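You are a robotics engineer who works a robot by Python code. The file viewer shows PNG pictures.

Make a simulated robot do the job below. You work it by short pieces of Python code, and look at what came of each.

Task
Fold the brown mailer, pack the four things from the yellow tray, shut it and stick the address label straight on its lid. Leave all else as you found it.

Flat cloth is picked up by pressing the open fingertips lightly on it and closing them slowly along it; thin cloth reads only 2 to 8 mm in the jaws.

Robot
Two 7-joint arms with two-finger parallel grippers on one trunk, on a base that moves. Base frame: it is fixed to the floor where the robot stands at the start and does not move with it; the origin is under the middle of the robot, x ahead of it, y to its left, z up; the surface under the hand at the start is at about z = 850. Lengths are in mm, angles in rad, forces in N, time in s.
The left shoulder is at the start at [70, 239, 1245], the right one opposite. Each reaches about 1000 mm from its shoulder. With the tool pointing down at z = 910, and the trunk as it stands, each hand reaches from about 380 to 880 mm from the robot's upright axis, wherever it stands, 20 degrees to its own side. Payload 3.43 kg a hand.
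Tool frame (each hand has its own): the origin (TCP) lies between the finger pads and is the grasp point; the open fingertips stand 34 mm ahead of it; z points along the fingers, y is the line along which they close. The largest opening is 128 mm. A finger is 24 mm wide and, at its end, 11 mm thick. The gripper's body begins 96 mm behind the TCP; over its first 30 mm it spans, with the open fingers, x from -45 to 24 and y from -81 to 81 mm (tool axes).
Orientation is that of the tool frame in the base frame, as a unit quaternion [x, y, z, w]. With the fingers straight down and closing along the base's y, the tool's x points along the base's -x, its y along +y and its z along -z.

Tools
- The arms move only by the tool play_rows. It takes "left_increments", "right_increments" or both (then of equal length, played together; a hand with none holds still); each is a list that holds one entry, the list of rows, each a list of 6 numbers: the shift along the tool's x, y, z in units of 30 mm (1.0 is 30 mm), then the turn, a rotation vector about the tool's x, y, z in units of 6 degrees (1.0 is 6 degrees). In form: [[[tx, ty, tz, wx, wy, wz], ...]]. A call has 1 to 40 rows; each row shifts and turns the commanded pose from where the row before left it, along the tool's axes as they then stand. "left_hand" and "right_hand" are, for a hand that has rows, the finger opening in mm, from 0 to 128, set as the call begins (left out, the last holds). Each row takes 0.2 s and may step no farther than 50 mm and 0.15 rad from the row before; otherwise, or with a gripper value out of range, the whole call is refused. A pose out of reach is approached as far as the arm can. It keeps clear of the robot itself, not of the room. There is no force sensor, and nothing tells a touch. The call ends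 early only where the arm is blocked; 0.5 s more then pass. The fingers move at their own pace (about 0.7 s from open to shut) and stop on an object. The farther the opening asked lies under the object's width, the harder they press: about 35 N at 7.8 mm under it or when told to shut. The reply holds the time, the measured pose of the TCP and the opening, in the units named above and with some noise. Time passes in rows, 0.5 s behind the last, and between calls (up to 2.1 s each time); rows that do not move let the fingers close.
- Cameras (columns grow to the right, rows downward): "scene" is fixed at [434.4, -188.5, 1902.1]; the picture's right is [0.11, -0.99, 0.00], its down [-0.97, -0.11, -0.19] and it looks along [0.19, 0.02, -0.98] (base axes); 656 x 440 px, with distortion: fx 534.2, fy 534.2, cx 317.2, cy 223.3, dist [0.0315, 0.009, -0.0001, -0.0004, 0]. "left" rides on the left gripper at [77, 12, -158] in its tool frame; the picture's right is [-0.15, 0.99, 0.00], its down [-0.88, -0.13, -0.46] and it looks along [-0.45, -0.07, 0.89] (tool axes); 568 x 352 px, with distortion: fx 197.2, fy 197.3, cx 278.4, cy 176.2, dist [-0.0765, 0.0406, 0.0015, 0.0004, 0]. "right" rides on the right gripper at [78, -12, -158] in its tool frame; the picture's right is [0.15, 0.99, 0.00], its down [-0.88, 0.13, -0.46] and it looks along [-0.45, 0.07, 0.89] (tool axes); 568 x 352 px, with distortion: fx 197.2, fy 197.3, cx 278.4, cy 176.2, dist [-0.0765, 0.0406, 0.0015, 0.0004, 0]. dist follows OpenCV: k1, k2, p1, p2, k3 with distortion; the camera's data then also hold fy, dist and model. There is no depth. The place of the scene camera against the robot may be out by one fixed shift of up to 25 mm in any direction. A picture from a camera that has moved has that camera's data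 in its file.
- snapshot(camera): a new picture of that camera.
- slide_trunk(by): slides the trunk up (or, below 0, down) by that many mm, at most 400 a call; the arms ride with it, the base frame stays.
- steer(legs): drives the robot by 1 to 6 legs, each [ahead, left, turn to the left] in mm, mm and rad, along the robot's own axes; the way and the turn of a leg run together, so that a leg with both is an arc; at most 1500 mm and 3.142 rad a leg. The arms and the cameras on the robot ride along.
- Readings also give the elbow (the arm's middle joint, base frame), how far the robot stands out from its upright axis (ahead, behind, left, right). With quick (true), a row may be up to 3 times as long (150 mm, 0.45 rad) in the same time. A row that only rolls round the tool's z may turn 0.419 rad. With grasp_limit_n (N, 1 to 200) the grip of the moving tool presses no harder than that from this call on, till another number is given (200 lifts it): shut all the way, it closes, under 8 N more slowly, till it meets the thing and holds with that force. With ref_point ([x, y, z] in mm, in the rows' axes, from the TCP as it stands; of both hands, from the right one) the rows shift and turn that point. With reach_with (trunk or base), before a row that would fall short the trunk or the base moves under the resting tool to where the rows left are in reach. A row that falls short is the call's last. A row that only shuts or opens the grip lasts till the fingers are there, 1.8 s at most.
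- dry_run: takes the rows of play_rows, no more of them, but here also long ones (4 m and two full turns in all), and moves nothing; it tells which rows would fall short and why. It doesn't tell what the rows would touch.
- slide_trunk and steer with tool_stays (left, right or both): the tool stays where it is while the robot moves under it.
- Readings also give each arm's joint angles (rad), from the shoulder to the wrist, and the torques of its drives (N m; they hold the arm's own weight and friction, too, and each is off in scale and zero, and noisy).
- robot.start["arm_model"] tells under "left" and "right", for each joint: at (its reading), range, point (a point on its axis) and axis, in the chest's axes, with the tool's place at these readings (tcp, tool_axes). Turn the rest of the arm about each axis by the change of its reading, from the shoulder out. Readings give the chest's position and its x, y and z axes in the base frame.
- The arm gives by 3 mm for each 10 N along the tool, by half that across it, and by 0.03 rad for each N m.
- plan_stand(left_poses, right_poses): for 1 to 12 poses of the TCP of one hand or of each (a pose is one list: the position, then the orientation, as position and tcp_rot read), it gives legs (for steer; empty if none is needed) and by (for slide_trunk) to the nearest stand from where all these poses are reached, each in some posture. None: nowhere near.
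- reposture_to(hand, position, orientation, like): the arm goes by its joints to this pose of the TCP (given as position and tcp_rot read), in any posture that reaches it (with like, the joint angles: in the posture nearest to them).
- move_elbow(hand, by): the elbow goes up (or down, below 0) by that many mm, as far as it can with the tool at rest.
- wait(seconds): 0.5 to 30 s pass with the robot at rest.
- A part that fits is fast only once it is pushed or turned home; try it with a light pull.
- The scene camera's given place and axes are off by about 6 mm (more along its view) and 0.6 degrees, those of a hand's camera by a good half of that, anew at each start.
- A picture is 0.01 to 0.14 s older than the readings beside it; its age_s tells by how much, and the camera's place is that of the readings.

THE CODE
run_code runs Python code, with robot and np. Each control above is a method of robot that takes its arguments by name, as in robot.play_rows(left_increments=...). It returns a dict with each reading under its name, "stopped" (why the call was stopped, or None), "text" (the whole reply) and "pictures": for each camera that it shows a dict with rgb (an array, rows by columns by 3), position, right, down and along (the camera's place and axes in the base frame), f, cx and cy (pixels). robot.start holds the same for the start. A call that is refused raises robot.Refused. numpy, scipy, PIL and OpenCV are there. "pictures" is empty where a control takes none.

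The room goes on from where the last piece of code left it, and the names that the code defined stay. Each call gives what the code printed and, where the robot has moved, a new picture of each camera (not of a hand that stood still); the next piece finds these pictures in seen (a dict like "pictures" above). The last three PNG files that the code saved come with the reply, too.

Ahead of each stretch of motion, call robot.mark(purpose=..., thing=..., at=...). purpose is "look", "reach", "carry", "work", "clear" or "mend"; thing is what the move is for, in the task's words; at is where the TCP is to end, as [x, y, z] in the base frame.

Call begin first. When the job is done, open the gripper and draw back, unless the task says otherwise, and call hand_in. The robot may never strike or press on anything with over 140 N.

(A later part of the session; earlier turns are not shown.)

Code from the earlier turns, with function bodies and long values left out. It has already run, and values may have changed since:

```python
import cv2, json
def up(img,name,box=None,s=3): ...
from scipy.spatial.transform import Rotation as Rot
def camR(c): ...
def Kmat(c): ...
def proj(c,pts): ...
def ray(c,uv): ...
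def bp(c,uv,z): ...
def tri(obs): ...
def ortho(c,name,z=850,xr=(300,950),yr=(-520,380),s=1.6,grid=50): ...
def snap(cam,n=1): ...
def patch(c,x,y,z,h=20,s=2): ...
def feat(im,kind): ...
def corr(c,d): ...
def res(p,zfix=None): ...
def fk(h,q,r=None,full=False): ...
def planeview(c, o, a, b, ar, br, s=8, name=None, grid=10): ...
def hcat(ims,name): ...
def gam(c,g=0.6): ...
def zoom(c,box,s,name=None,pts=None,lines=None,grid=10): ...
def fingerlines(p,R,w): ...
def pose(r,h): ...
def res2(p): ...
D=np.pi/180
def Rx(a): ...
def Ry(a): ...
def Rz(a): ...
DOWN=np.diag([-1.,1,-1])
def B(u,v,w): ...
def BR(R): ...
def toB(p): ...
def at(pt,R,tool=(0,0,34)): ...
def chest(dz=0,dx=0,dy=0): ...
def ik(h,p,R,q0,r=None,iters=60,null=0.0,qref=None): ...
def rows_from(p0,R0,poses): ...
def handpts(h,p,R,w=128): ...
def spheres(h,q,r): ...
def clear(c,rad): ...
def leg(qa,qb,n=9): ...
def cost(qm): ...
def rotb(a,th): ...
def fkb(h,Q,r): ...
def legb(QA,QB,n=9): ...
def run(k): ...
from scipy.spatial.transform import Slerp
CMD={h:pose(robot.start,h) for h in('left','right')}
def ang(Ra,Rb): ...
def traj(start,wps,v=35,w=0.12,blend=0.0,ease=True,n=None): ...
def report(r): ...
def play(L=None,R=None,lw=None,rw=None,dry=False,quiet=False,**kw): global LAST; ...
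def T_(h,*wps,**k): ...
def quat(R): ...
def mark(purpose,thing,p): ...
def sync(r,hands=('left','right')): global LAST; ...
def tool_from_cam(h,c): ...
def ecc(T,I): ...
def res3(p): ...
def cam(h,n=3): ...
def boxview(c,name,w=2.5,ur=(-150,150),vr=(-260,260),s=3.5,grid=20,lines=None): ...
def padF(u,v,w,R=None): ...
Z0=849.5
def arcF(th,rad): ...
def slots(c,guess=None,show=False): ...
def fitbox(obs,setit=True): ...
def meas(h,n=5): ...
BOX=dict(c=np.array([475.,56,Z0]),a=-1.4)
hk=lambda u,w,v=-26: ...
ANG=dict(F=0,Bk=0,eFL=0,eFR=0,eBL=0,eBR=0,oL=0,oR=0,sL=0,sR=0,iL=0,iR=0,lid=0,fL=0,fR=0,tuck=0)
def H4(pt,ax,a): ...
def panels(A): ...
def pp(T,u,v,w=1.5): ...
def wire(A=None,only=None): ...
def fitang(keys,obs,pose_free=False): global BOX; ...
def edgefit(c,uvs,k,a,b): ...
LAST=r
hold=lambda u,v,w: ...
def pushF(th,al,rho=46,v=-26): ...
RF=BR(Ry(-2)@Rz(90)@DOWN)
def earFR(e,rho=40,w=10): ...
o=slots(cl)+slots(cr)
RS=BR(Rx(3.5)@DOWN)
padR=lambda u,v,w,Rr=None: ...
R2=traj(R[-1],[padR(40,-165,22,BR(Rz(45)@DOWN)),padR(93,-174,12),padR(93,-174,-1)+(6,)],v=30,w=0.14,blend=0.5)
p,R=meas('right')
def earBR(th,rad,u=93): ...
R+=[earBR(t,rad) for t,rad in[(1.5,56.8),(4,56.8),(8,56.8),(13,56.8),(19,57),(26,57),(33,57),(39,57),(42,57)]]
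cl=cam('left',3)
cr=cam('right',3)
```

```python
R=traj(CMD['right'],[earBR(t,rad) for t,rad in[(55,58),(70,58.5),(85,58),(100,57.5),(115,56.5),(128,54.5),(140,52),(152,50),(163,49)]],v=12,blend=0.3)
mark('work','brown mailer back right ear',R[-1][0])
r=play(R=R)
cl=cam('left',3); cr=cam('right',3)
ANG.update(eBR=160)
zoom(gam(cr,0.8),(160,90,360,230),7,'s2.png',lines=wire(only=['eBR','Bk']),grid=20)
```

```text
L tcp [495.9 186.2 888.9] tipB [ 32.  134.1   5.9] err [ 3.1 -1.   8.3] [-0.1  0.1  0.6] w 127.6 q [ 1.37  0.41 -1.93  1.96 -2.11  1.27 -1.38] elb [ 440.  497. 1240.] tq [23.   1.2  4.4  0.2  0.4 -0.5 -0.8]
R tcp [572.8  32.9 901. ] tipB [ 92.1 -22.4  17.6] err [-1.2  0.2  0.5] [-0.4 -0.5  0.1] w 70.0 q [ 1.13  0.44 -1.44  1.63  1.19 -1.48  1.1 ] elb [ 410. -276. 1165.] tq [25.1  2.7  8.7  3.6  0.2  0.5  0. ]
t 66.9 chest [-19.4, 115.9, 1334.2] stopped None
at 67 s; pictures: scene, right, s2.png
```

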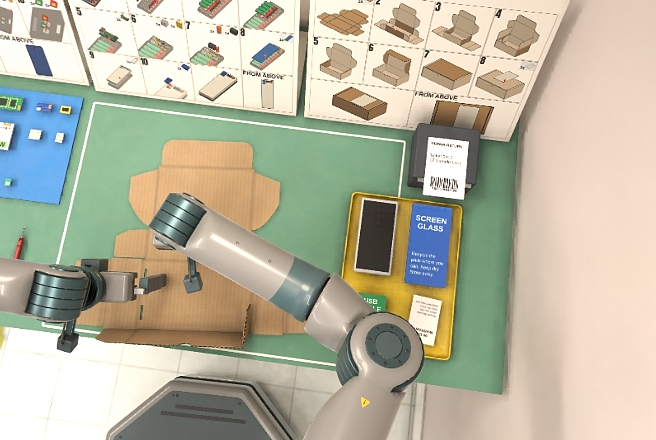

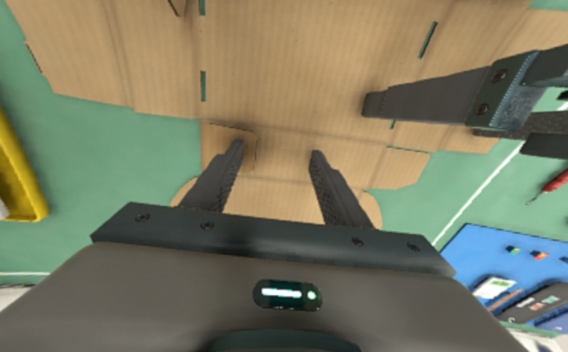

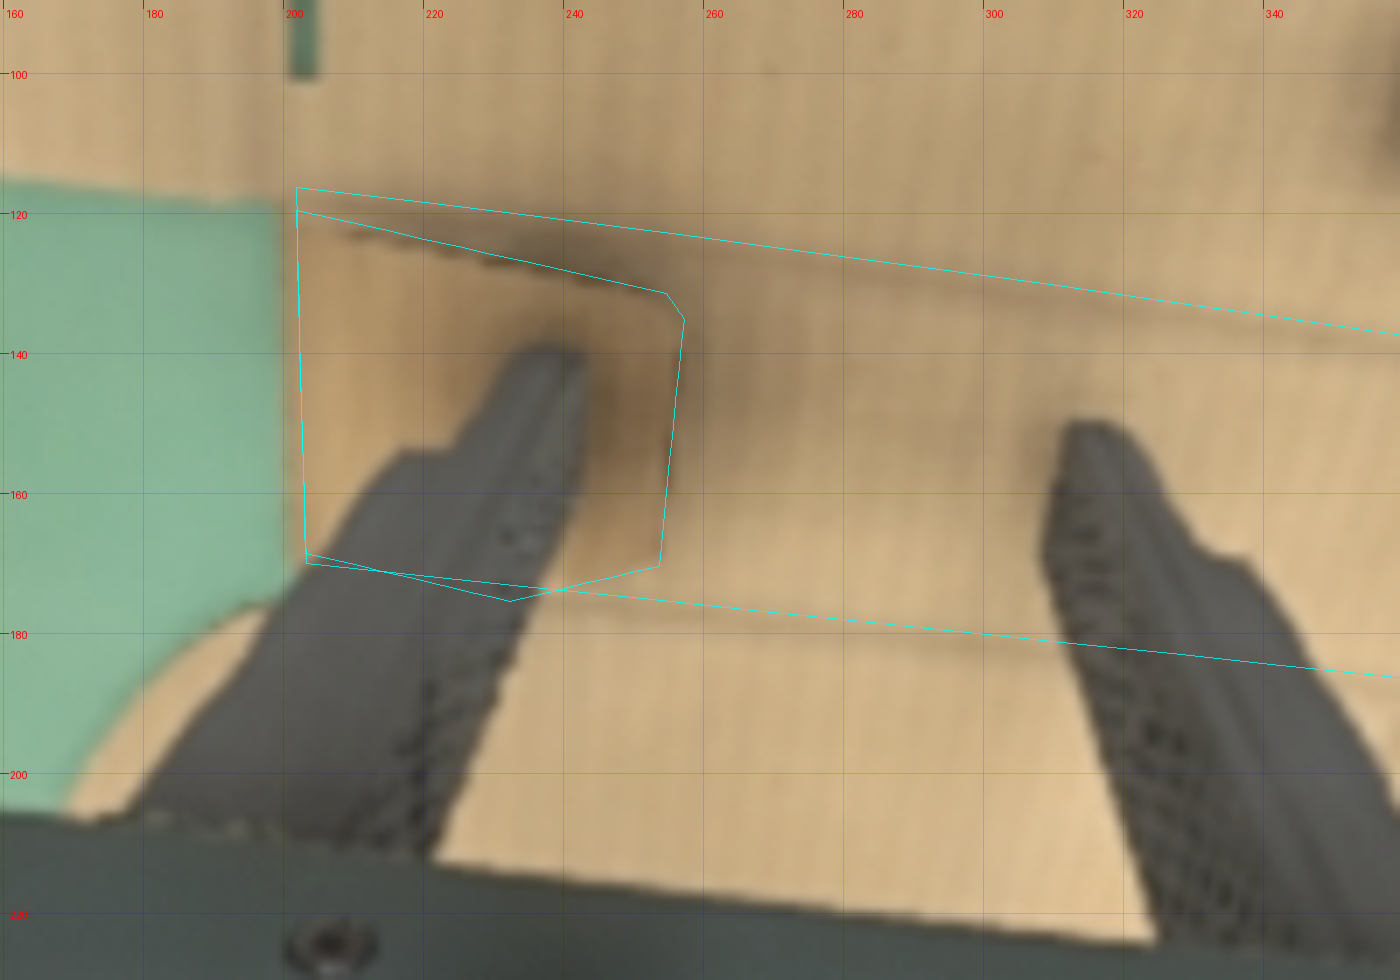

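```python
o=slots(cl)+slots(cr); print(o); fitbox(o)
def about(P_,pt,axis,a):
    Q=Rot.from_rotvec(np.array(axis)/np.linalg.norm(axis)*a*D).as_matrix(); return (pt+Q@(P_[0]-pt),Q@P_[1])
def gripEar(e=110,b1=51,s_=33,w=11.7):
    t=np.array([-np.sin(e*D),-np.cos(e*D),0]); n=np.array([-np.cos(e*D),np.sin(e*D),0])
    z=-(t*np.sin(b1*D)+np.array([0,0,1])*np.cos(b1*D)); R=BR(np.c_[np.cross(n,z),n,z])
    return at(B(*(np.array([66.5,-104.7,w])+s_*t)),R)
GF=gripEar(); vax=Rz(BOX['a'])[:,1]; HB=B(66.5,0,1.5)
swing=lambda th: about(GF,HB,vax,90-th)
G0=swing(0); print(toB(G0[0]+34*G0[1][:,2]),G0[1])
sl=Slerp([0,1],Rot.from_matrix([RS,G0[1]])); cN=toB(G0[0]+G0[1]@np.array([0,-35.5,34])); print(cN)
wps=[padR(93+(cN[0]-93)*f,-104.7-49*np.cos(t*D),1.5+49*np.sin(t*D),sl(f).as_matrix()) for t,f in[(148,.03),(130,.18),(110,.4),(88,.7)]]+[G0]
RA=traj(CMD['right'],wps,v=20,blend=0.4); RB=traj(G0,[swing(t) for t in range(10,91,10)],v=20,w=0.11)
play(R=RA,dry=True); play(R=RA+RB,dry=True)
q=np.array(LAST['right_joint angles'])
for i,(p,R) in enumerate(RA+RB):
    q,e,el=ik('right',p,R,q,LAST)
    if i%4==0 or i in(len(RA)-1,len(RA+RB)-1): print(i,q.round(2),round(e,1),el.round(0),toB(p-236*R[:,2]).round(0))
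```

```text
[((-35, -101.5), array([451.554, -50.207]), 0.83), ((-35, 101.5), array([438.074, 149.007]), 0.95), ((35, -101.5), array([519.327, -44.611]), 0.81), ((35, 101.5), array([506.917, 153.677]), 0.97), ((-35, 101.5), array([439.428, 148.771]), 0.96), ((35, -101.5), array([523.679, -49.308]), 0.97)]
box [479.83  51.22   3.86] res [ 0.2 -2.2 -0.   1.1  2.3 -3.1  1.   1.2 -1.4  1.4 -2.1  1.6]
[ 76.7   -93.413  32.51 ] [[-0.79  -0.063 -0.61 ]
 [ 0.162  0.938 -0.308]
 [ 0.591 -0.342 -0.73 ]]
[  76.7   -126.772   44.652]
9 rows: every row is in reach
25 rows: every row is in reach
0 [ 1.13  0.44 -1.44  1.6   1.21 -1.48  1.07] 0.0 [ 411. -276. 1169.] [ 95. -40. 292.]
4 [ 1.22  0.28 -1.48  1.22  1.45 -1.79  0.94] 0.0 [ 441. -211. 1193.] [182. -25. 292.]
8 [ 1.22  0.05 -1.6   0.63  1.51 -2.01  0.68] 0.1 [ 448. -111. 1187.] [247. -22. 230.]
12 [ 1.23  0.31 -1.57  1.31  1.41 -1.82  1.13] 0.0 [ 439. -224. 1196.] [157. -22. 278.]
16 [ 1.21  0.47 -1.63  1.8   1.07 -1.68  1.54] 0.0 [ 417. -287. 1195.] [ 33. -22. 290.]
20 [ 1.14  0.52 -1.77  2.09  0.54 -1.71  1.88] 0.0 [ 395. -308. 1166.] [-86. -22. 249.]
24 [ 1.03  0.5  -1.94  2.14  0.05 -1.82  2.08] 0.0 [ 375. -302. 1125.] [-162.  -22.  182.]
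at 67 s; pictures: scene
```

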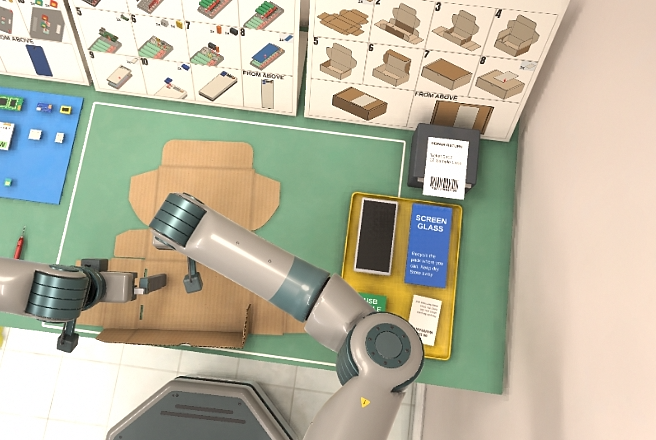

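```python
def near(cl,cr): return [x for x in slots(cl) if x[0][1]>0]+[x for x in slots(cr) if x[0][1]<0]
fitbox(near(cl,cr))
GF=gripEar(); vax=Rz(BOX['a'])[:,1]; HB=B(66.5,0,1.5); G0=swing(0)
RA=traj(CMD['right'],wps[:-1]+[G0],v=20,blend=0.4)
mark('reach','brown mailer back right ear',G0[0])
r=play(R=RA)
cl=cam('left',3); cr=cam('right',3)
ANG.update(eBR=85)
zoom(gam(cr,0.8),(160,60,380,230),6,'s2.png',lines=wire(only=['eBR','Bk','base']),grid=20)
print(near(cl,cr))
```

```text
box [480.7   49.76   4.51] res [-0.1 -0.8  0.5  0.1 -0.3  0.7]
L tcp [495.9 186.2 888.9] tipB [ 31.7 134.7   5.9] err [ 3.1 -1.   8.3] [-0.1  0.1  0.6] w 127.6 q [ 1.38  0.41 -1.95  1.95 -2.11  1.26 -1.38] elb [ 442.  496. 1247.] tq [24.7  0.9  4.4  0.8  0.6 -0.3 -0.8]
R tcp [584.5 -24.4 908.6] tipB [ 76.4 -91.1  34.1] err [-0.6  2.2  1.8] [-0.  -0.4 -0.2] w 69.9 q [ 1.26  0.07 -1.72  0.7   1.64 -1.96  0.72] elb [ 455. -119. 1202.] tq [30.   1.2  5.3  0.4  0.3 -0.5 -0. ]
t 69.4 chest [-20.6, 117.0, 1336.2] stopped None
[((-35, 101.5), array([437.934, 149.04 ]), 0.94), ((35, 101.5), array([507.105, 153.822]), 0.97), ((-35, -101.5), array([454.187, -52.974]), 0.96), ((35, -101.5), array([523.665, -47.834]), 0.97)]
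at 69 s; pictures: scene, right, s2.png
```

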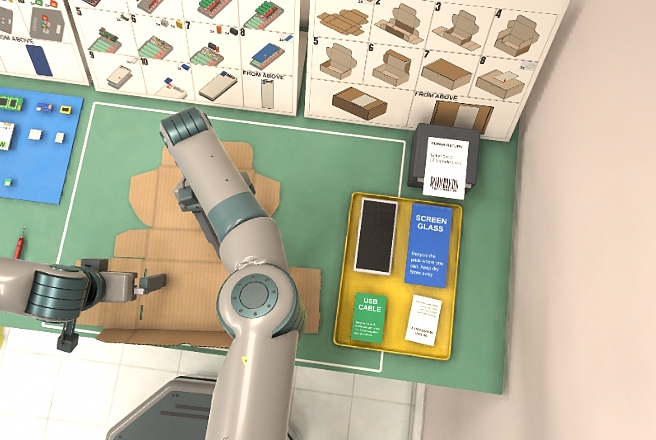

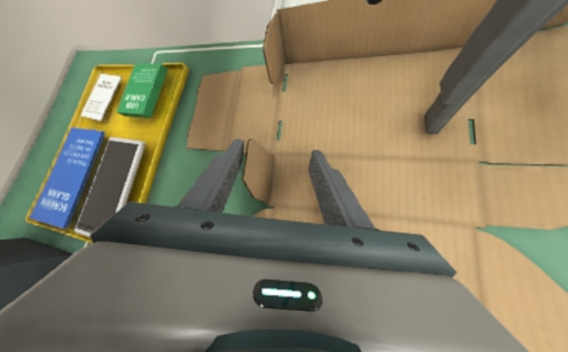

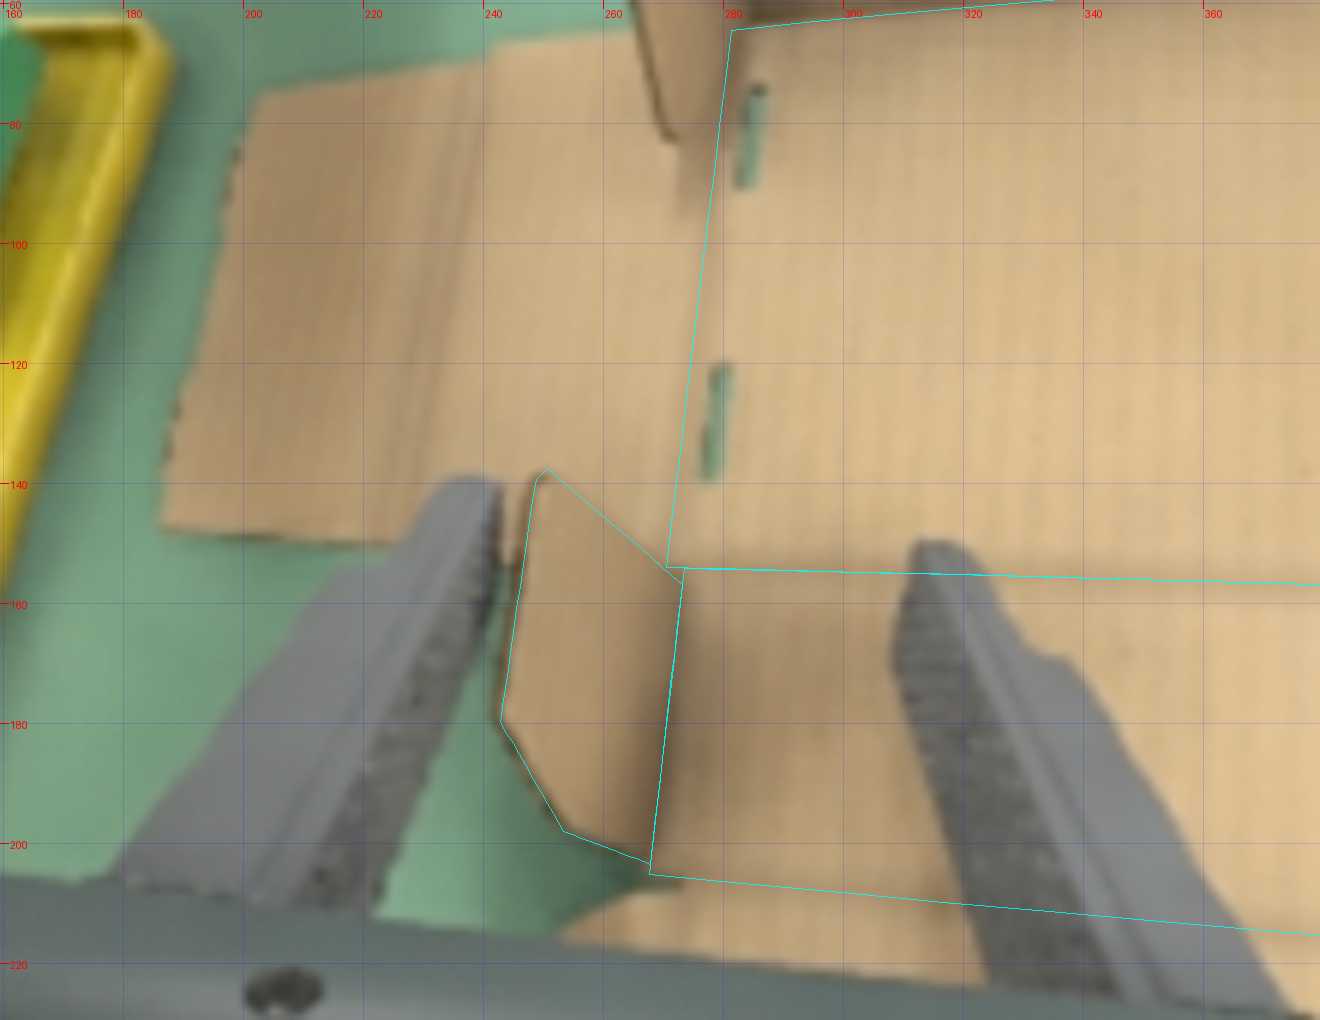

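```python
CMD['right']=(CMD['right'][0]+np.array([-0.3,1.3,0.7]),CMD['right'][1])
mark('work','brown mailer back wall',GF[0])
r=play(R=[G0,G0],rw=0)
RB=traj(G0,[swing(t) for t in range(10,91,10)],v=20,w=0.11)
r=play(R=RB)
cl=cam('left',3); cr=cam('right',3); cs=cam('scene',2)
ANG.update(eBR=110,Bk=90)
zoom(gam(cr,0.8),(100,0,468,240),4,'s2.png',lines=wire(),grid=20)
zoom(gam(cl,0.8),(0,0,400,240),4,'s1.png',lines=wire(),grid=20)
zoom(cs,(60,170,360,380),5,'s3.png',lines=wire(),grid=20)
```

```text
L tcp [495.8 186.2 888.9] tipB [ 31.7 134.7   5.9] err [ 3.  -1.   8.3] [-0.1  0.   0.6] w 127.6 q [ 1.38  0.41 -1.95  1.95 -2.11  1.26 -1.38] elb [ 442.  496. 1247.] tq [22.3  0.8  5.2  1.2  0.6 -0.5 -0.8]
R tcp [584.9 -27.1 908.4] tipB [ 76.6 -93.8  33.9] err [-0.2 -0.5  1.6] [-0.2 -0.4 -0.3] w 2.1 q [ 1.26  0.07 -1.73  0.7   1.63 -1.96  0.72] elb [ 452. -123. 1197.] tq [29.3  1.4  5.2  0.2  0.2  0.1 -0.1]
t 70.1 chest [-21.0, 117.0, 1336.2] stopped None
L tcp [496.  186.  888.9] tipB [ 31.8 134.6   5.9] err [ 3.2 -1.2  8.3] [-0.   0.1  1. ] w 127.7 q [ 1.38  0.41 -1.95  1.95 -2.11  1.26 -1.38] elb [ 440.  497. 1246.] tq [23.8  0.2  3.8  1.5  0.7 -0.5 -0.8]
R tcp [497.  -33.8 883.5] tipB [ 34.7 -93.6  12.9] err [-1.  -0.3  0.9] [-0.1 -0.6  0.1] w 2.3 q [ 1.16  0.45 -2.11  2.15  0.12 -1.81  2.23] elb [ 404. -284. 1158.] tq [16.7  2.7  5.2  5.   0.3  0.6  0.1]
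t 73.8 chest [-19.6, 116.4, 1334.4] stopped None
at 74 s; pictures: scene, right, s2.png, s1.png, s3.png
```

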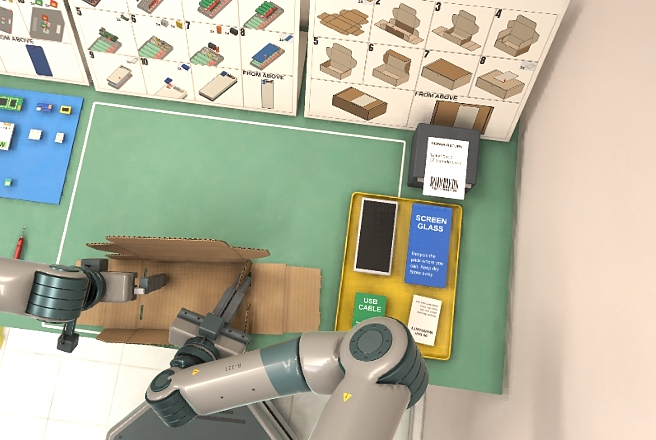

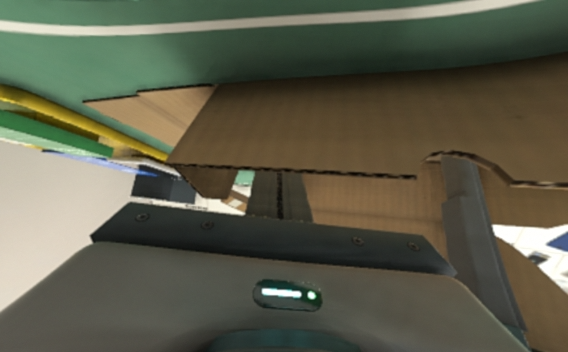

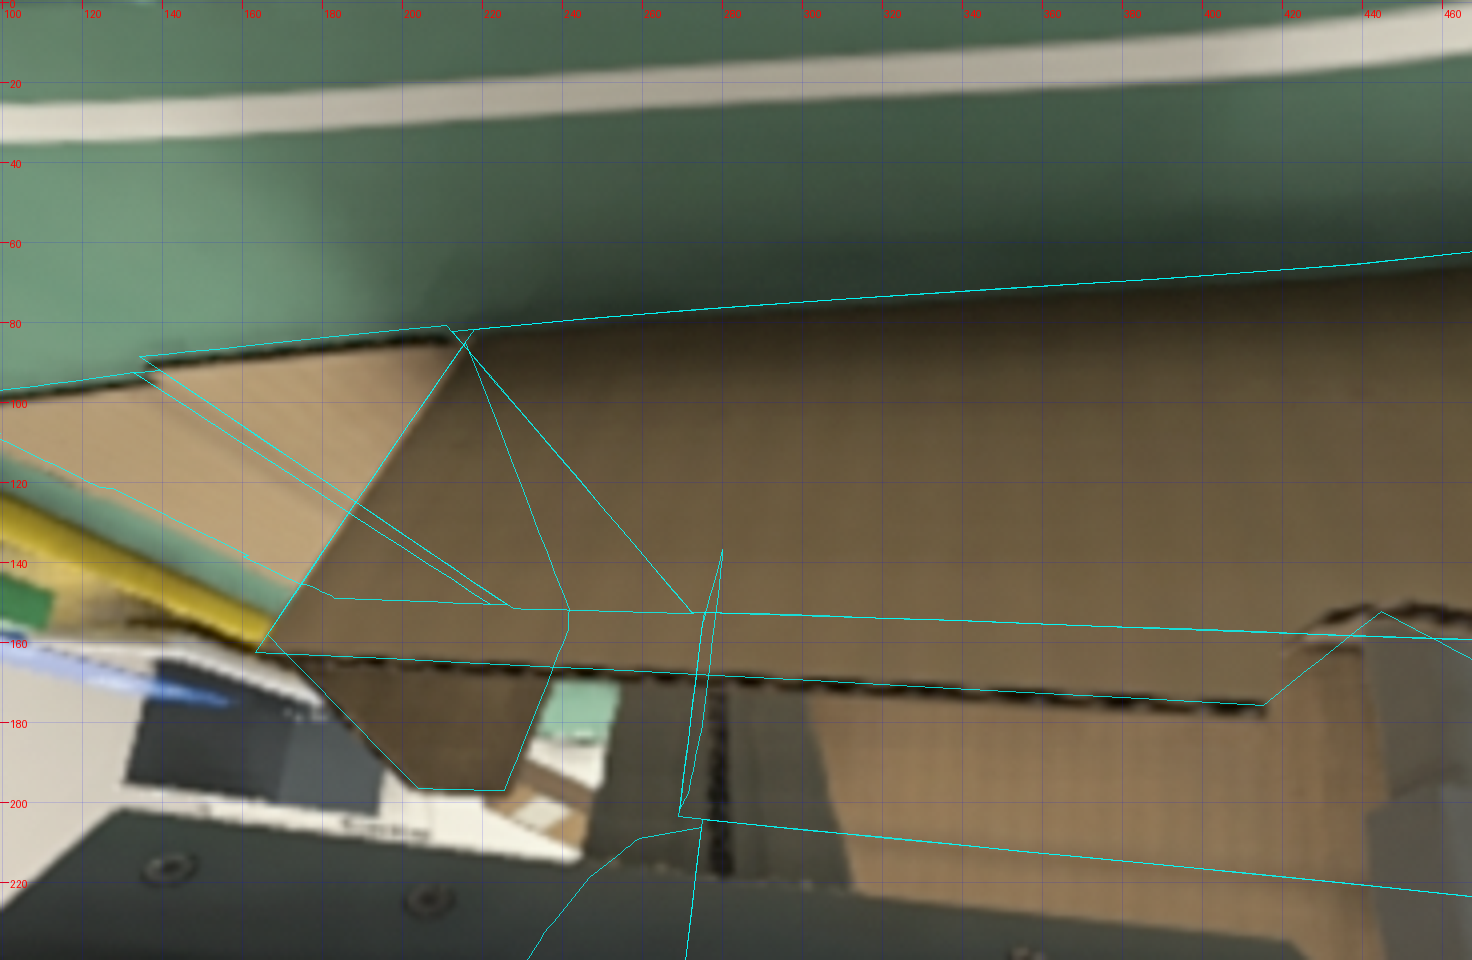

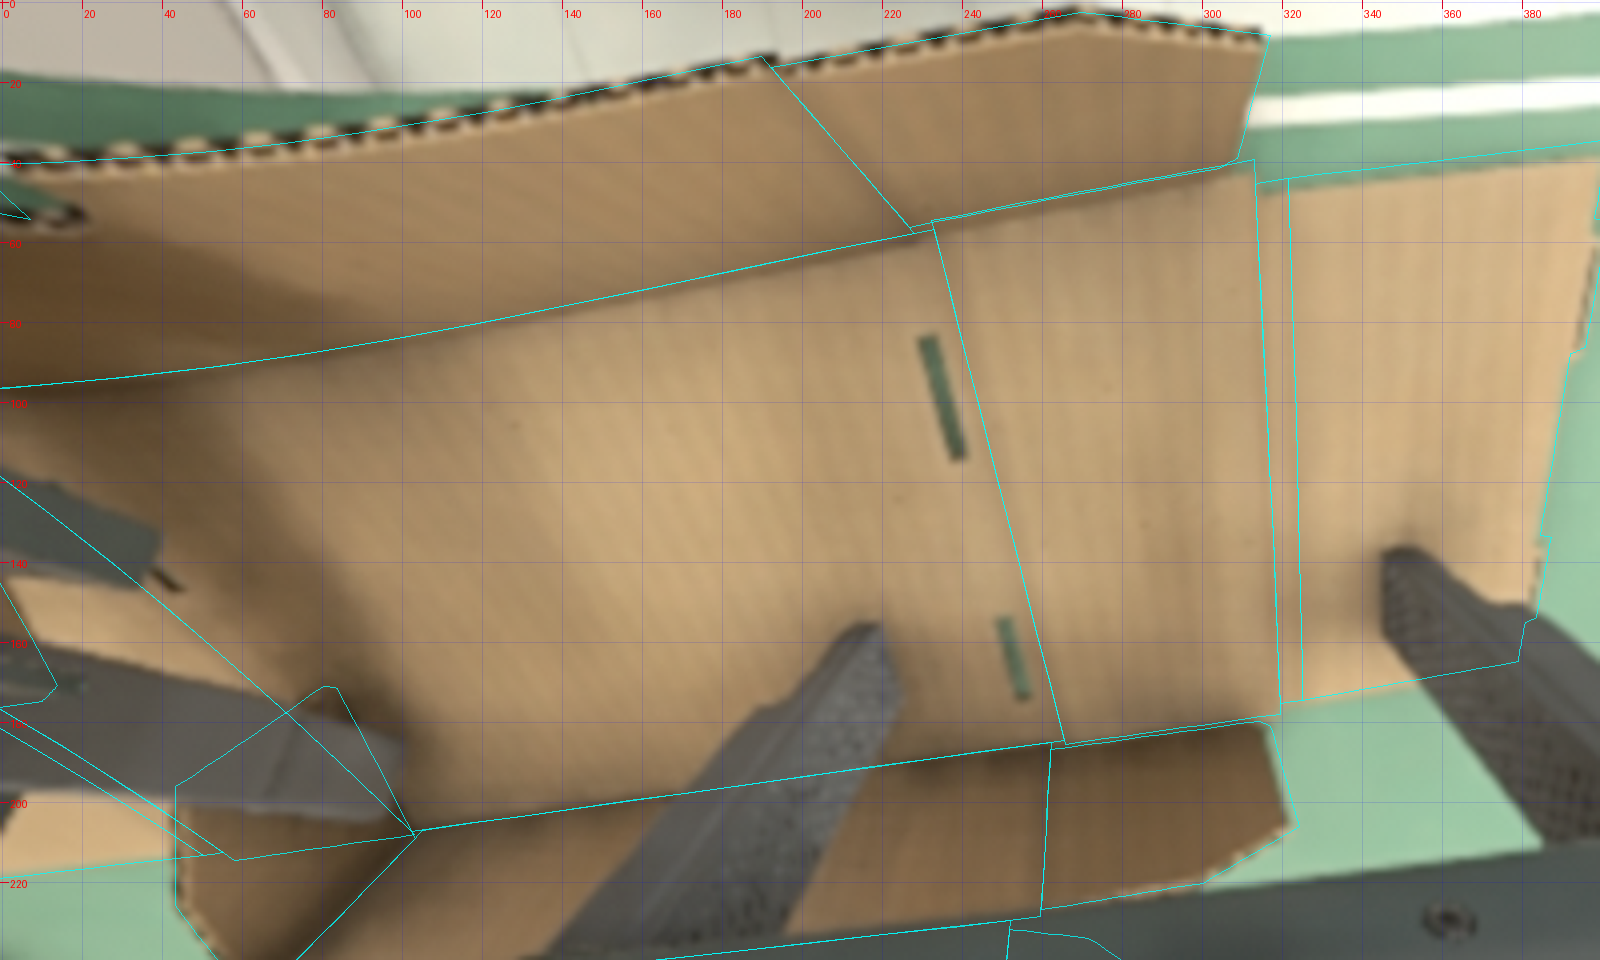

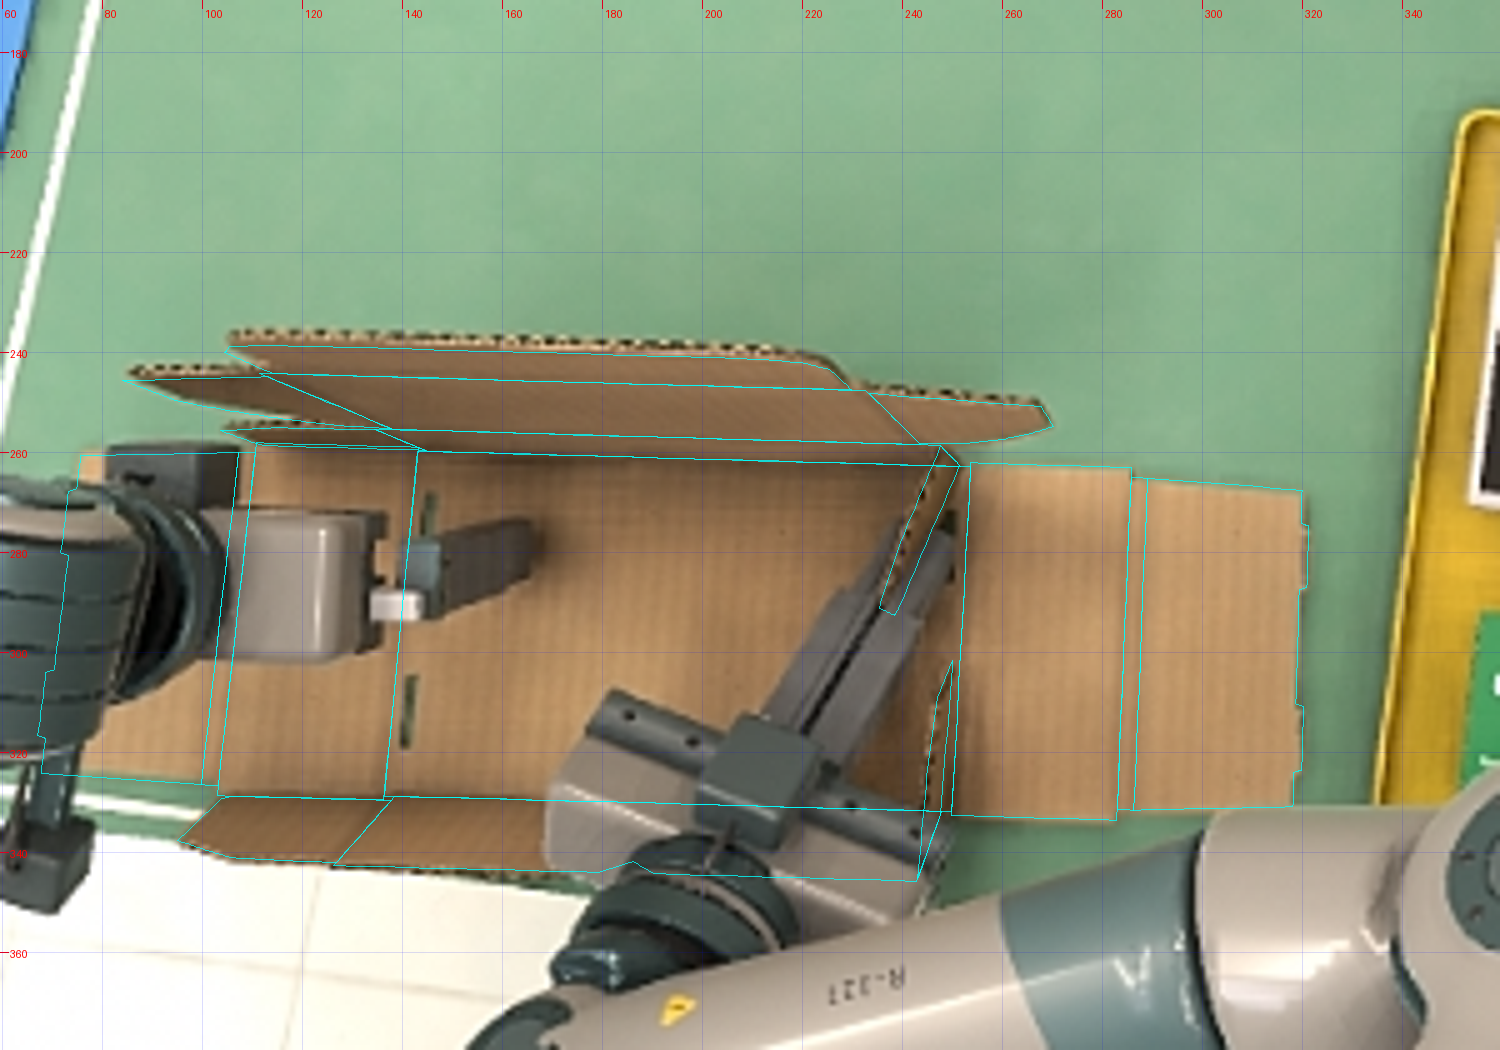

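```python
def handboxes(h,w):
    sy=12 if h=='left' else -12
    return {'tip+':((-12,w/2,-5),(12,w/2+11,34)),'tip-':((-12,-w/2-11,-5),(12,-w/2,34)),'fin+':((-12,w/2,-96),(12,w/2+17,-5)),'fin-':((-12,-w/2-17,-96),(12,-w/2,-5)),
     'house':((-24,-66,-152),(24,66,-96)),'lump':((-45,-22,-152),(-24,22,-96)),'wrist':((-45,-45,-200),(45,45,-152)),'wrist2':((-52,-52,-285),(52,52,-200)),'cam':((58,sy-20,-188),(108,sy+20,-142)),'brk':((24,-12,-192),(70,12,-160))}
def boxdist(Pts,p,R,bx):
    q=(Pts-p)@R; lo,hi=np.array(bx[0]),np.array(bx[1]); d=np.maximum(lo-q,q-hi); return np.linalg.norm(np.maximum(d,0),axis=1)+np.minimum(d.max(1),0)
def boxpts(bx,st=12):
    ax=[np.linspace(a,b,max(2,int((b-a)/st)+1)) for a,b in zip(*bx)]; return np.stack(np.meshgrid(*ax),-1).reshape(-1,3)
from matplotlib.path import Path as MPath
```

```text
Traceback (most recent call last):
  File "code46", line 10, in <module>
    from matplotlib.path import Path as MPath
ModuleNotFoundError: No module named 'matplotlib'
at 74 s; pictures: none, as the robot has not moved
```

```python
_G=panels(ANG)[1]; PS={}
for k,g in _G.items():
    g=np.array(g,np.float32); pts=[(u,v) for u in np.arange(g[:,0].min(),g[:,0].max(),6) for v in np.arange(g[:,1].min(),g[:,1].max(),6) if cv2.pointPolygonTest(g,(float(u),float(v)),False)>=0]
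    for a,b in zip(g,np.roll(g,-1,0)): pts+=list(np.linspace(a,b,int(np.linalg.norm(b-a)/4)+2))
    PS[k]=np.c_[np.array(pts),np.full(len(pts),1.5),np.ones(len(pts))]
def panelpts(A,keys=None):
    T,_=panels(A); return {k:BOX['c']+(PS[k]@T[k].T)[:,:3]@Rz(BOX['a']).T for k in PS if keys is None or k in keys}
def check(h,poses,w,A=None,skip=(),other=None,ow=3,thr=12,extra=None):
    PP=panelpts(A or ANG); PP={k:v for k,v in PP.items() if k not in skip}; oh='right' if h=='left' else 'left'; op=other or CMD[oh]
    PP['HAND']=np.concatenate([boxpts(b)@op[1].T+op[0] for b in handboxes(oh,ow).values()])
    if extra: PP.update(extra)
    out={}
    for i,P_ in enumerate(poses):
        for bn,bx in handboxes(h,w).items():
            zmin=(boxpts(bx,500)@P_[1].T+P_[0])[:,2].min()-Z0
            if zmin<thr and zmin<out.get((bn,'table'),(99,))[0]: out[(bn,'table')]=(round(zmin,1),i)
            for k,X in PP.items():
                d=boxdist(X,P_[0],P_[1],bx).min()-(0 if k=='HAND' else 1.5)
                if d<(30 if k=='HAND' else thr) and d<out.get((bn,k),(99,))[0]: out[(bn,k)]=(round(d,1),i)
    print('clear<%g:'%thr,{f'{a}/{b}':(float(v[0]),v[1]) for (a,b),v in out.items()})
def lean(lu,lv,yaw=0):
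    # hand top leans by lu toward +u and lv toward +v (deg)
    return Rx(-lv)@Ry(lu)@Rz(yaw)@DOWN
def sweep(cr_,t,n,rho,w,Rb):
    sup=12*abs(Rb[:2,0]@n)+11*abs(Rb[:2,1]@n); c=np.array(cr_)+rho*t+(1.5+sup)*n
    return at(B(c[0],c[1],w),BR(Rb))
def earBL(e,rho=43):
    Rb=lean(np.interp(e,[0,60,90,130,165],[0,0,-5,-15,-22]),np.interp(e,[0,60,90,130,165],[40,40,35,25,15]))
    return sweep((66.5,104.7),np.array([-np.sin(e*D),np.cos(e*D)]),np.array([np.cos(e*D),np.sin(e*D)]),rho,17,Rb)
def earFL(e,rho=42):
    Rb=lean(np.interp(e,[0,90,165],[0,0,3]),np.interp(e,[0,90,165],[22,15,18]))
    return sweep((np.interp(e,[0,60,120,170],[-66.5,-69,-72,-71]),104.7),np.array([np.sin(e*D),np.cos(e*D)]),np.array([-np.cos(e*D),np.sin(e*D)]),rho,np.interp(e,[0,90,165],[14,22,15]),Rb)
fitbox(near(cl,cr) if len(near(cl,cr))>2 else slots(cl)+[((35,-101.5),np.array([523.7,-48.2]),1)])
A1=T_('left',(CMD['left'][0]+np.array([0,3,24]),CMD['left'][1]),at(B(35,190,28),BR(lean(-4,22))),at(B(80,192,22),BR(lean(0,36))),at(B(88,160,17),BR(lean(0,40))),v=28,blend=0.4)
A2=traj(A1[-1],[earBL(e) for e in(0,20,40,60,80,100,120,140,155,167)],v=15,blend=0.4)
A3=traj(A2[-1],[earBL(e) for e in(140,120,100,80,62)],v=20,blend=0.4)
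check('left',A1,0); check('left',A2+A3,0,skip=('eBL',))
play(L=A1+A2+A3,dry=True)
A_=dict(ANG,eBL=85)
A4=traj(A3[-1],[at(B(-10,185,25),BR(lean(0,30))),at(B(-95,195,22),BR(lean(0,24))),at(B(-104,160,16),BR(lean(0,22)))],v=30,blend=0.4)
A5=traj(A4[-1],[earFL(e) for e in(0,20,40,60,80,100,120,140,155,167)],v=15,blend=0.4)
check('left',A4,0,A_); check('left',A5,0,A_,skip=('eFL',))
```

```text
box [480.83  50.04   4.48] res [-0.3 -0.2  0.3  0.4 -0.1 -0.2]
clear<12: {'tip+/table': (4.6, 0), 'tip+/oL': (1.7, 0), 'tip-/table': (4.6, 0), 'tip-/oL': (1.7, 0), 'lump/fL': (9.1, 2), 'tip-/eBL': (5.7, 7), 'tip+/eBL': (5.9, 7)}
clear<12: {'tip+/table': (9.5, 9), 'tip+/oL': (6.7, 16), 'tip+/base': (6.6, 14), 'tip-/base': (9.9, 12), 'tip+/Bk': (11.1, 12), 'tip-/Bk': (11.2, 12)}
29 rows: every row is in reach
clear<12: {'tip+/table': (11.3, 0), 'tip+/oL': (8.6, 0), 'tip-/eFL': (4.1, 6), 'tip+/eFL': (6.9, 7), 'fin+/eFL': (12.0, 7), 'fin-/eFL': (9.3, 7)}
clear<12: {'tip+/table': (10.6, 1), 'tip+/oL': (7.9, 2), 'tip-/oL': (11.8, 2), 'tip+/base': (8.1, 11), 'tip-/base': (11.6, 11), 'tip+/F': (10.5, 11), 'tip-/F': (11.5, 11)}
at 74 s; pictures: scene
```

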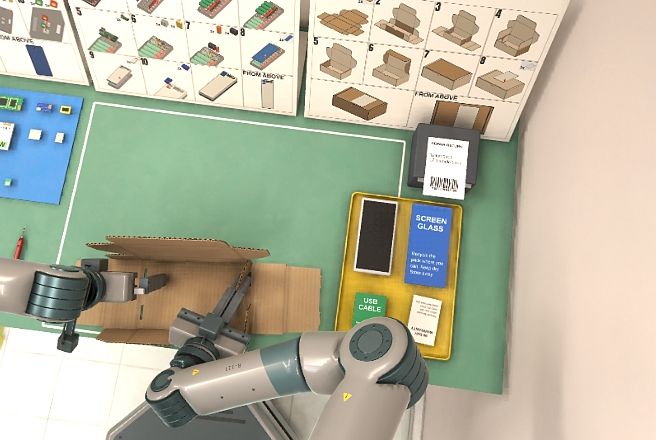

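```python
GP=(GF[0]+np.array([0,0,-6.5]),GF[1])
Lup=(CMD['left'][0]+np.array([2,3,22]),CMD['left'][1])
mark('clear','brown mailer base',Lup[0])
r=play(L=[CMD['left']]+T_('left',Lup,v=14),R=T_('right',GP,v=5),quiet=True)
A1=T_('left',at(B(35,190,28),BR(lean(-6,22))),at(B(80,194,22),BR(lean(0,36))),at(B(89,160,17),BR(lean(0,40))),v=28,blend=0.4)
A2=traj(A1[-1],[earBL(e) for e in(0,20,40,60,80,100,120,140,155,167)],v=15,blend=0.4)
mark('work','brown mailer back left ear',A2[-1][0])
r=play(L=A1+A2,lw=0)
cl=cam('left',3); cs=cam('scene',2)
ANG.update(eBL=160)
zoom(gam(cl,0.7),(60,0,460,240),4,'s1.png',lines=wire(),grid=20)
zoom(cs,(60,170,360,380),5,'s3.png',lines=wire(),grid=20)
```

```text
L tcp [506.3 127.2 898.3] tipB [44.1 66.8 18.3] err [1.4 0.8 1.3] [ 0.1  0.1 -0.1] w 0.3 q [ 1.22  0.43 -1.82  2.03 -2.49  1.24 -1.2 ] elb [ 424.  505. 1189.] tq [35.   0.5  8.8  2.4 -0.9 -0.2 -0.2]
R tcp [496.7 -33.6 882.4] tipB [ 34.8 -93.7  12.3] err [-1.3 -0.1  6.3] [-0.2 -1.7  0.1] w 2.3 q [ 1.15  0.45 -2.11  2.14  0.09 -1.82  2.24] elb [ 402. -282. 1154.] tq [11.7  3.   2.5  2.6  2.3  2.9  0. ]
t 80.0 chest [-21.6, 117.3, 1334.2] stopped None
at 80 s; pictures: scene, left, s1.png, s3.png
```

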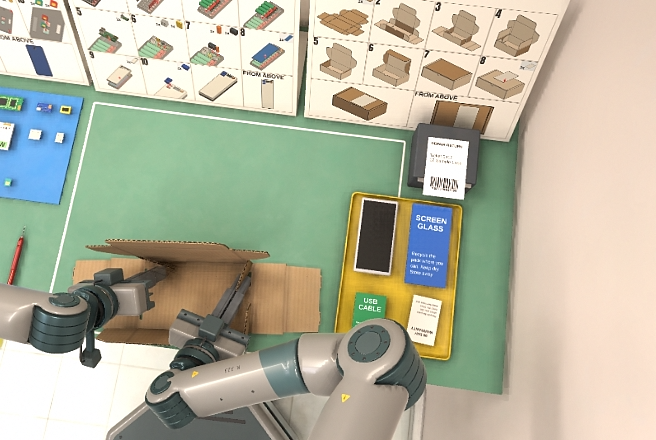

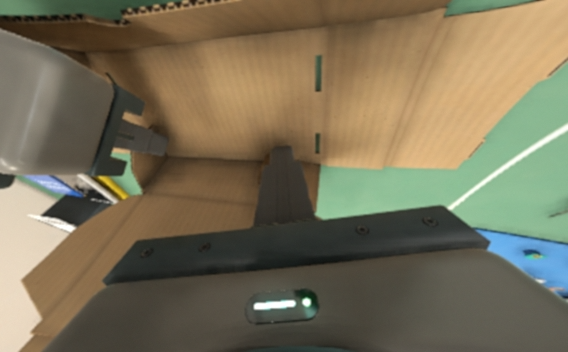

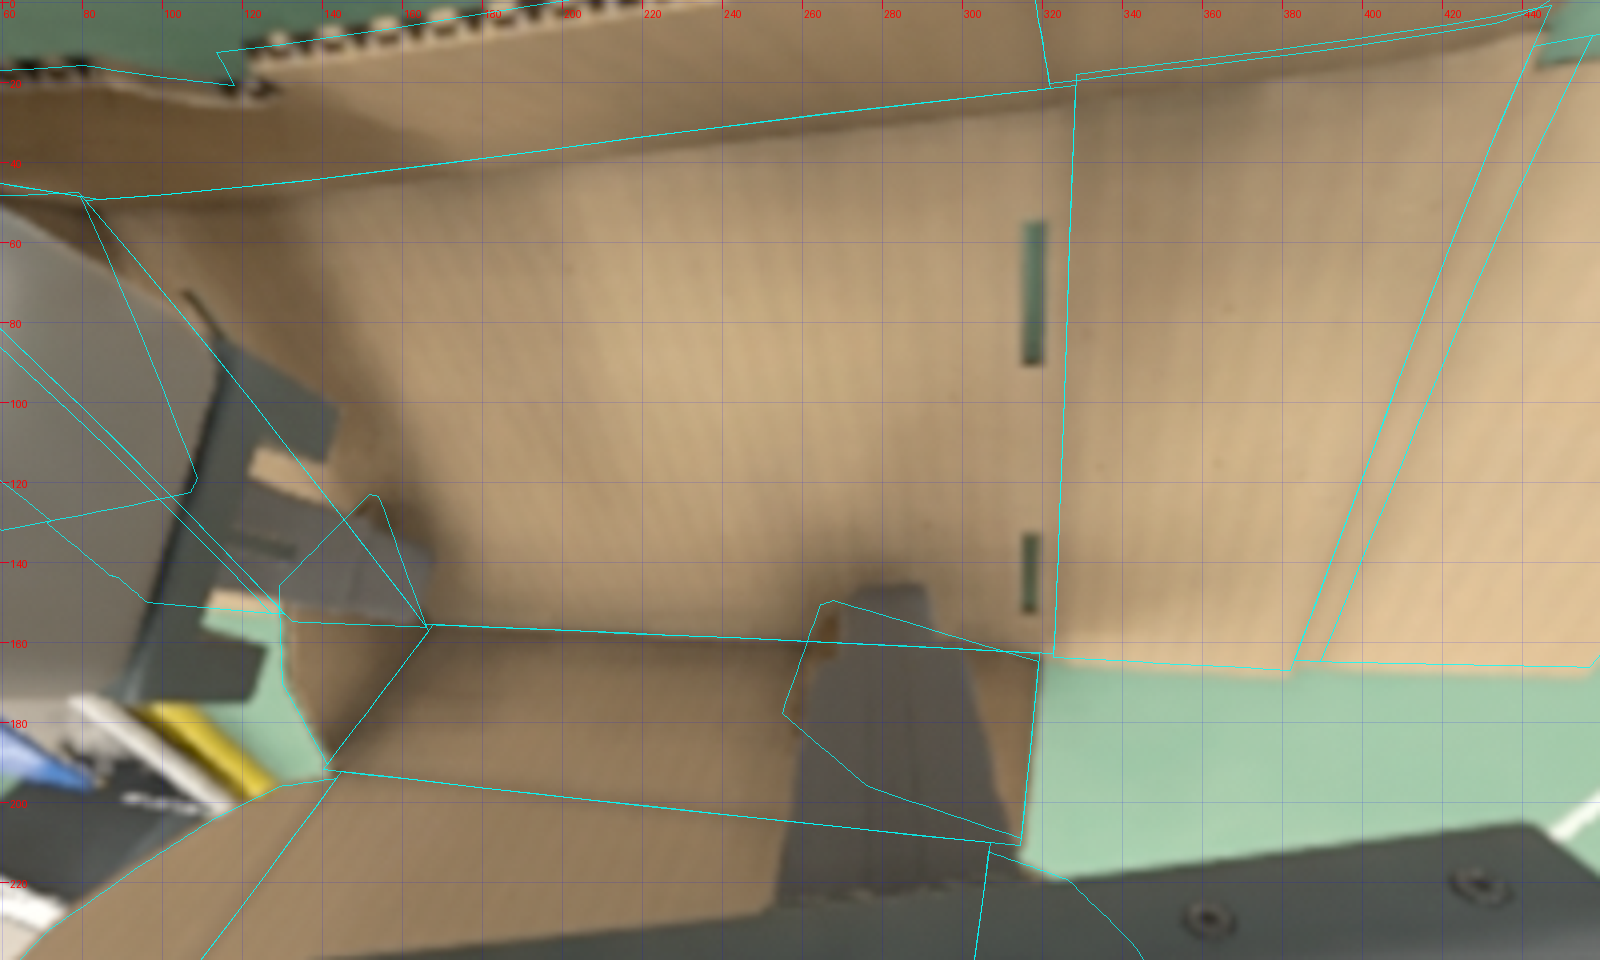

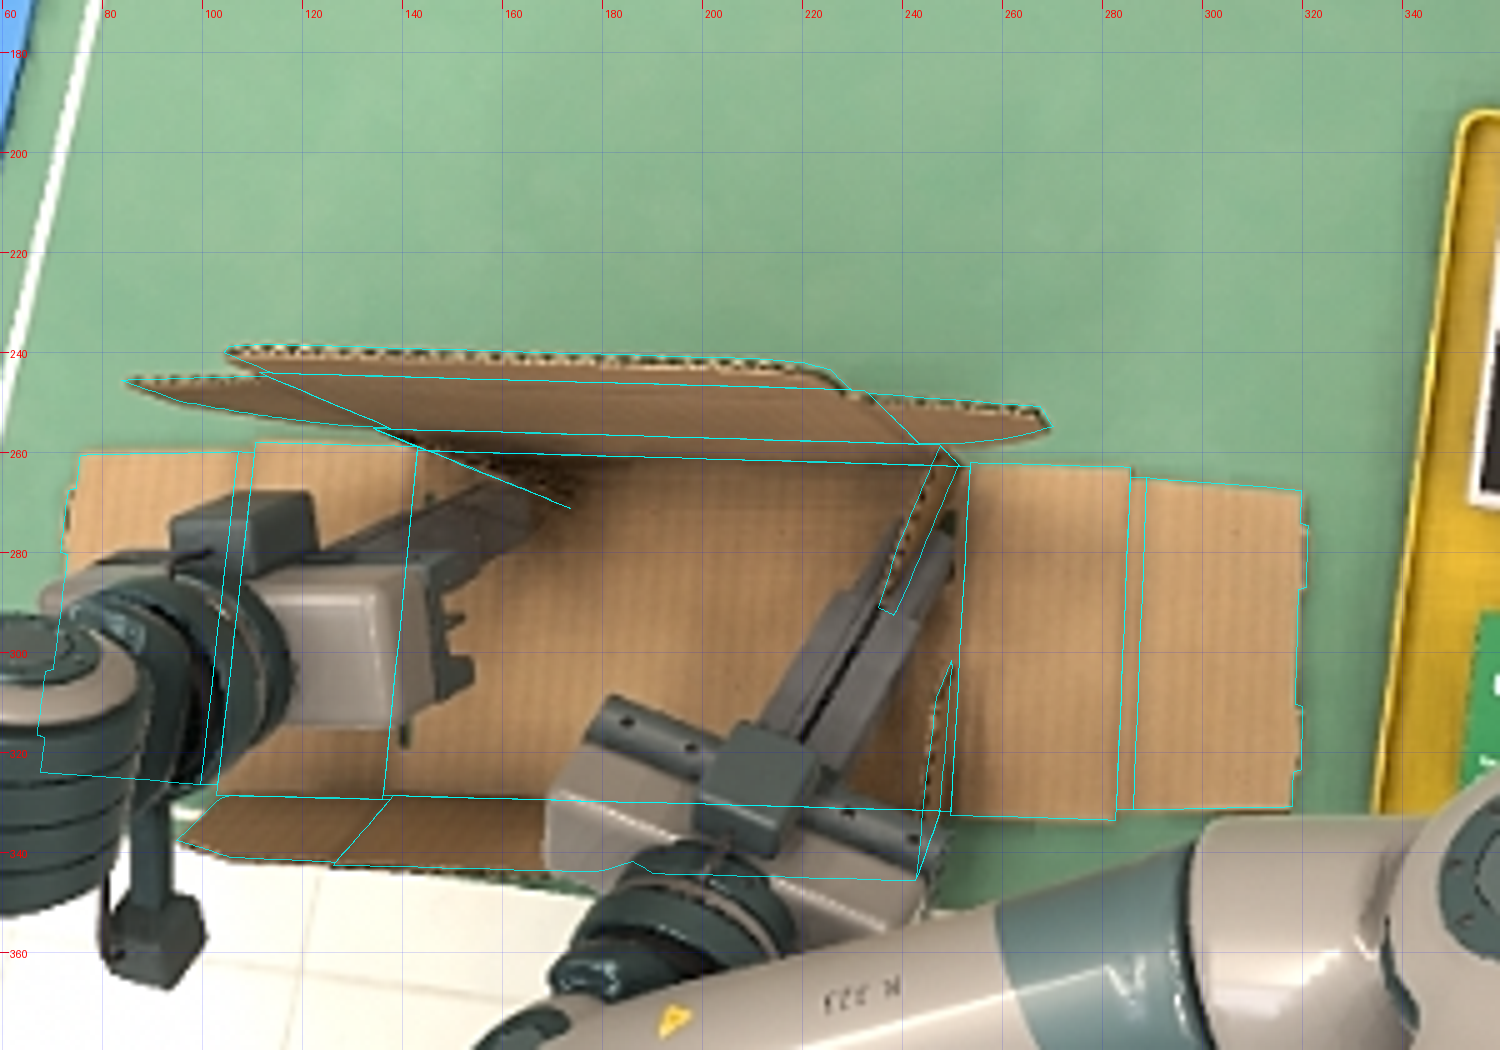

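```python
A3=T_('left',*[earBL(e) for e in(140,120,100,80,62)],at(B(-10,185,25),BR(lean(0,30)))+(30,),at(B(-95,197,22),BR(lean(0,24)))+(30,),at(B(-106,160,16),BR(lean(0,22)))+(25,),v=20,blend=0.4)
mark('reach','brown mailer front left ear',A3[-1][0]); play(L=A3,quiet=True)
A5=T_('left',*[earFL(e) for e in(0,20,40,60,80,100,120,140,155,167)],v=15,blend=0.4)
A6=traj(A5[-1],[earFL(e) for e in(140,120,100,80,58)],v=20,blend=0.4)
mark('work','brown mailer front left ear',A5[-1][0])
r=play(L=A5+A6)
cl=cam('left',3); cs=cam('scene',2); cr=cam('right',2)
ANG.update(eBL=85,eFL=85)
zoom(gam(cl,0.7),(60,0,460,240),4,'s1.png',lines=wire(),grid=20)
zoom(cs,(60,170,360,380),5,'s3.png',lines=wire(),grid=20)
zoom(gam(cr,0.8),(100,0,568,240),3,'s2.png',lines=wire(),grid=20)
```

```text
L tcp [426.8 198.4 901.4] tipB [-42.4 142.   19.5] err [-0.2  0.7  0.3] [ 0.1  0.2 -0.1] w 0.3 q [ 1.36  0.63 -1.94  2.13 -2.04  0.95 -1.45] elb [ 398.  584. 1244.] tq [32.2  2.6  7.6  2.2  0.  -0.3 -0.3]
R tcp [498.2 -33.5 883.2] tipB [ 36.2 -93.9  13.1] err [0.2 0.  7.1] [-0.2 -1.7 -0.3] w 2.3 q [ 1.15  0.45 -2.11  2.14  0.1  -1.83  2.24] elb [ 405. -282. 1156.] tq [11.5  3.2  1.7  2.8  2.5  2.6 -0.1]
t 87.7 chest [-21.1, 117.2, 1333.5] stopped None
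at 88 s; pictures: scene, left, s1.png, s3.png, s2.png
```

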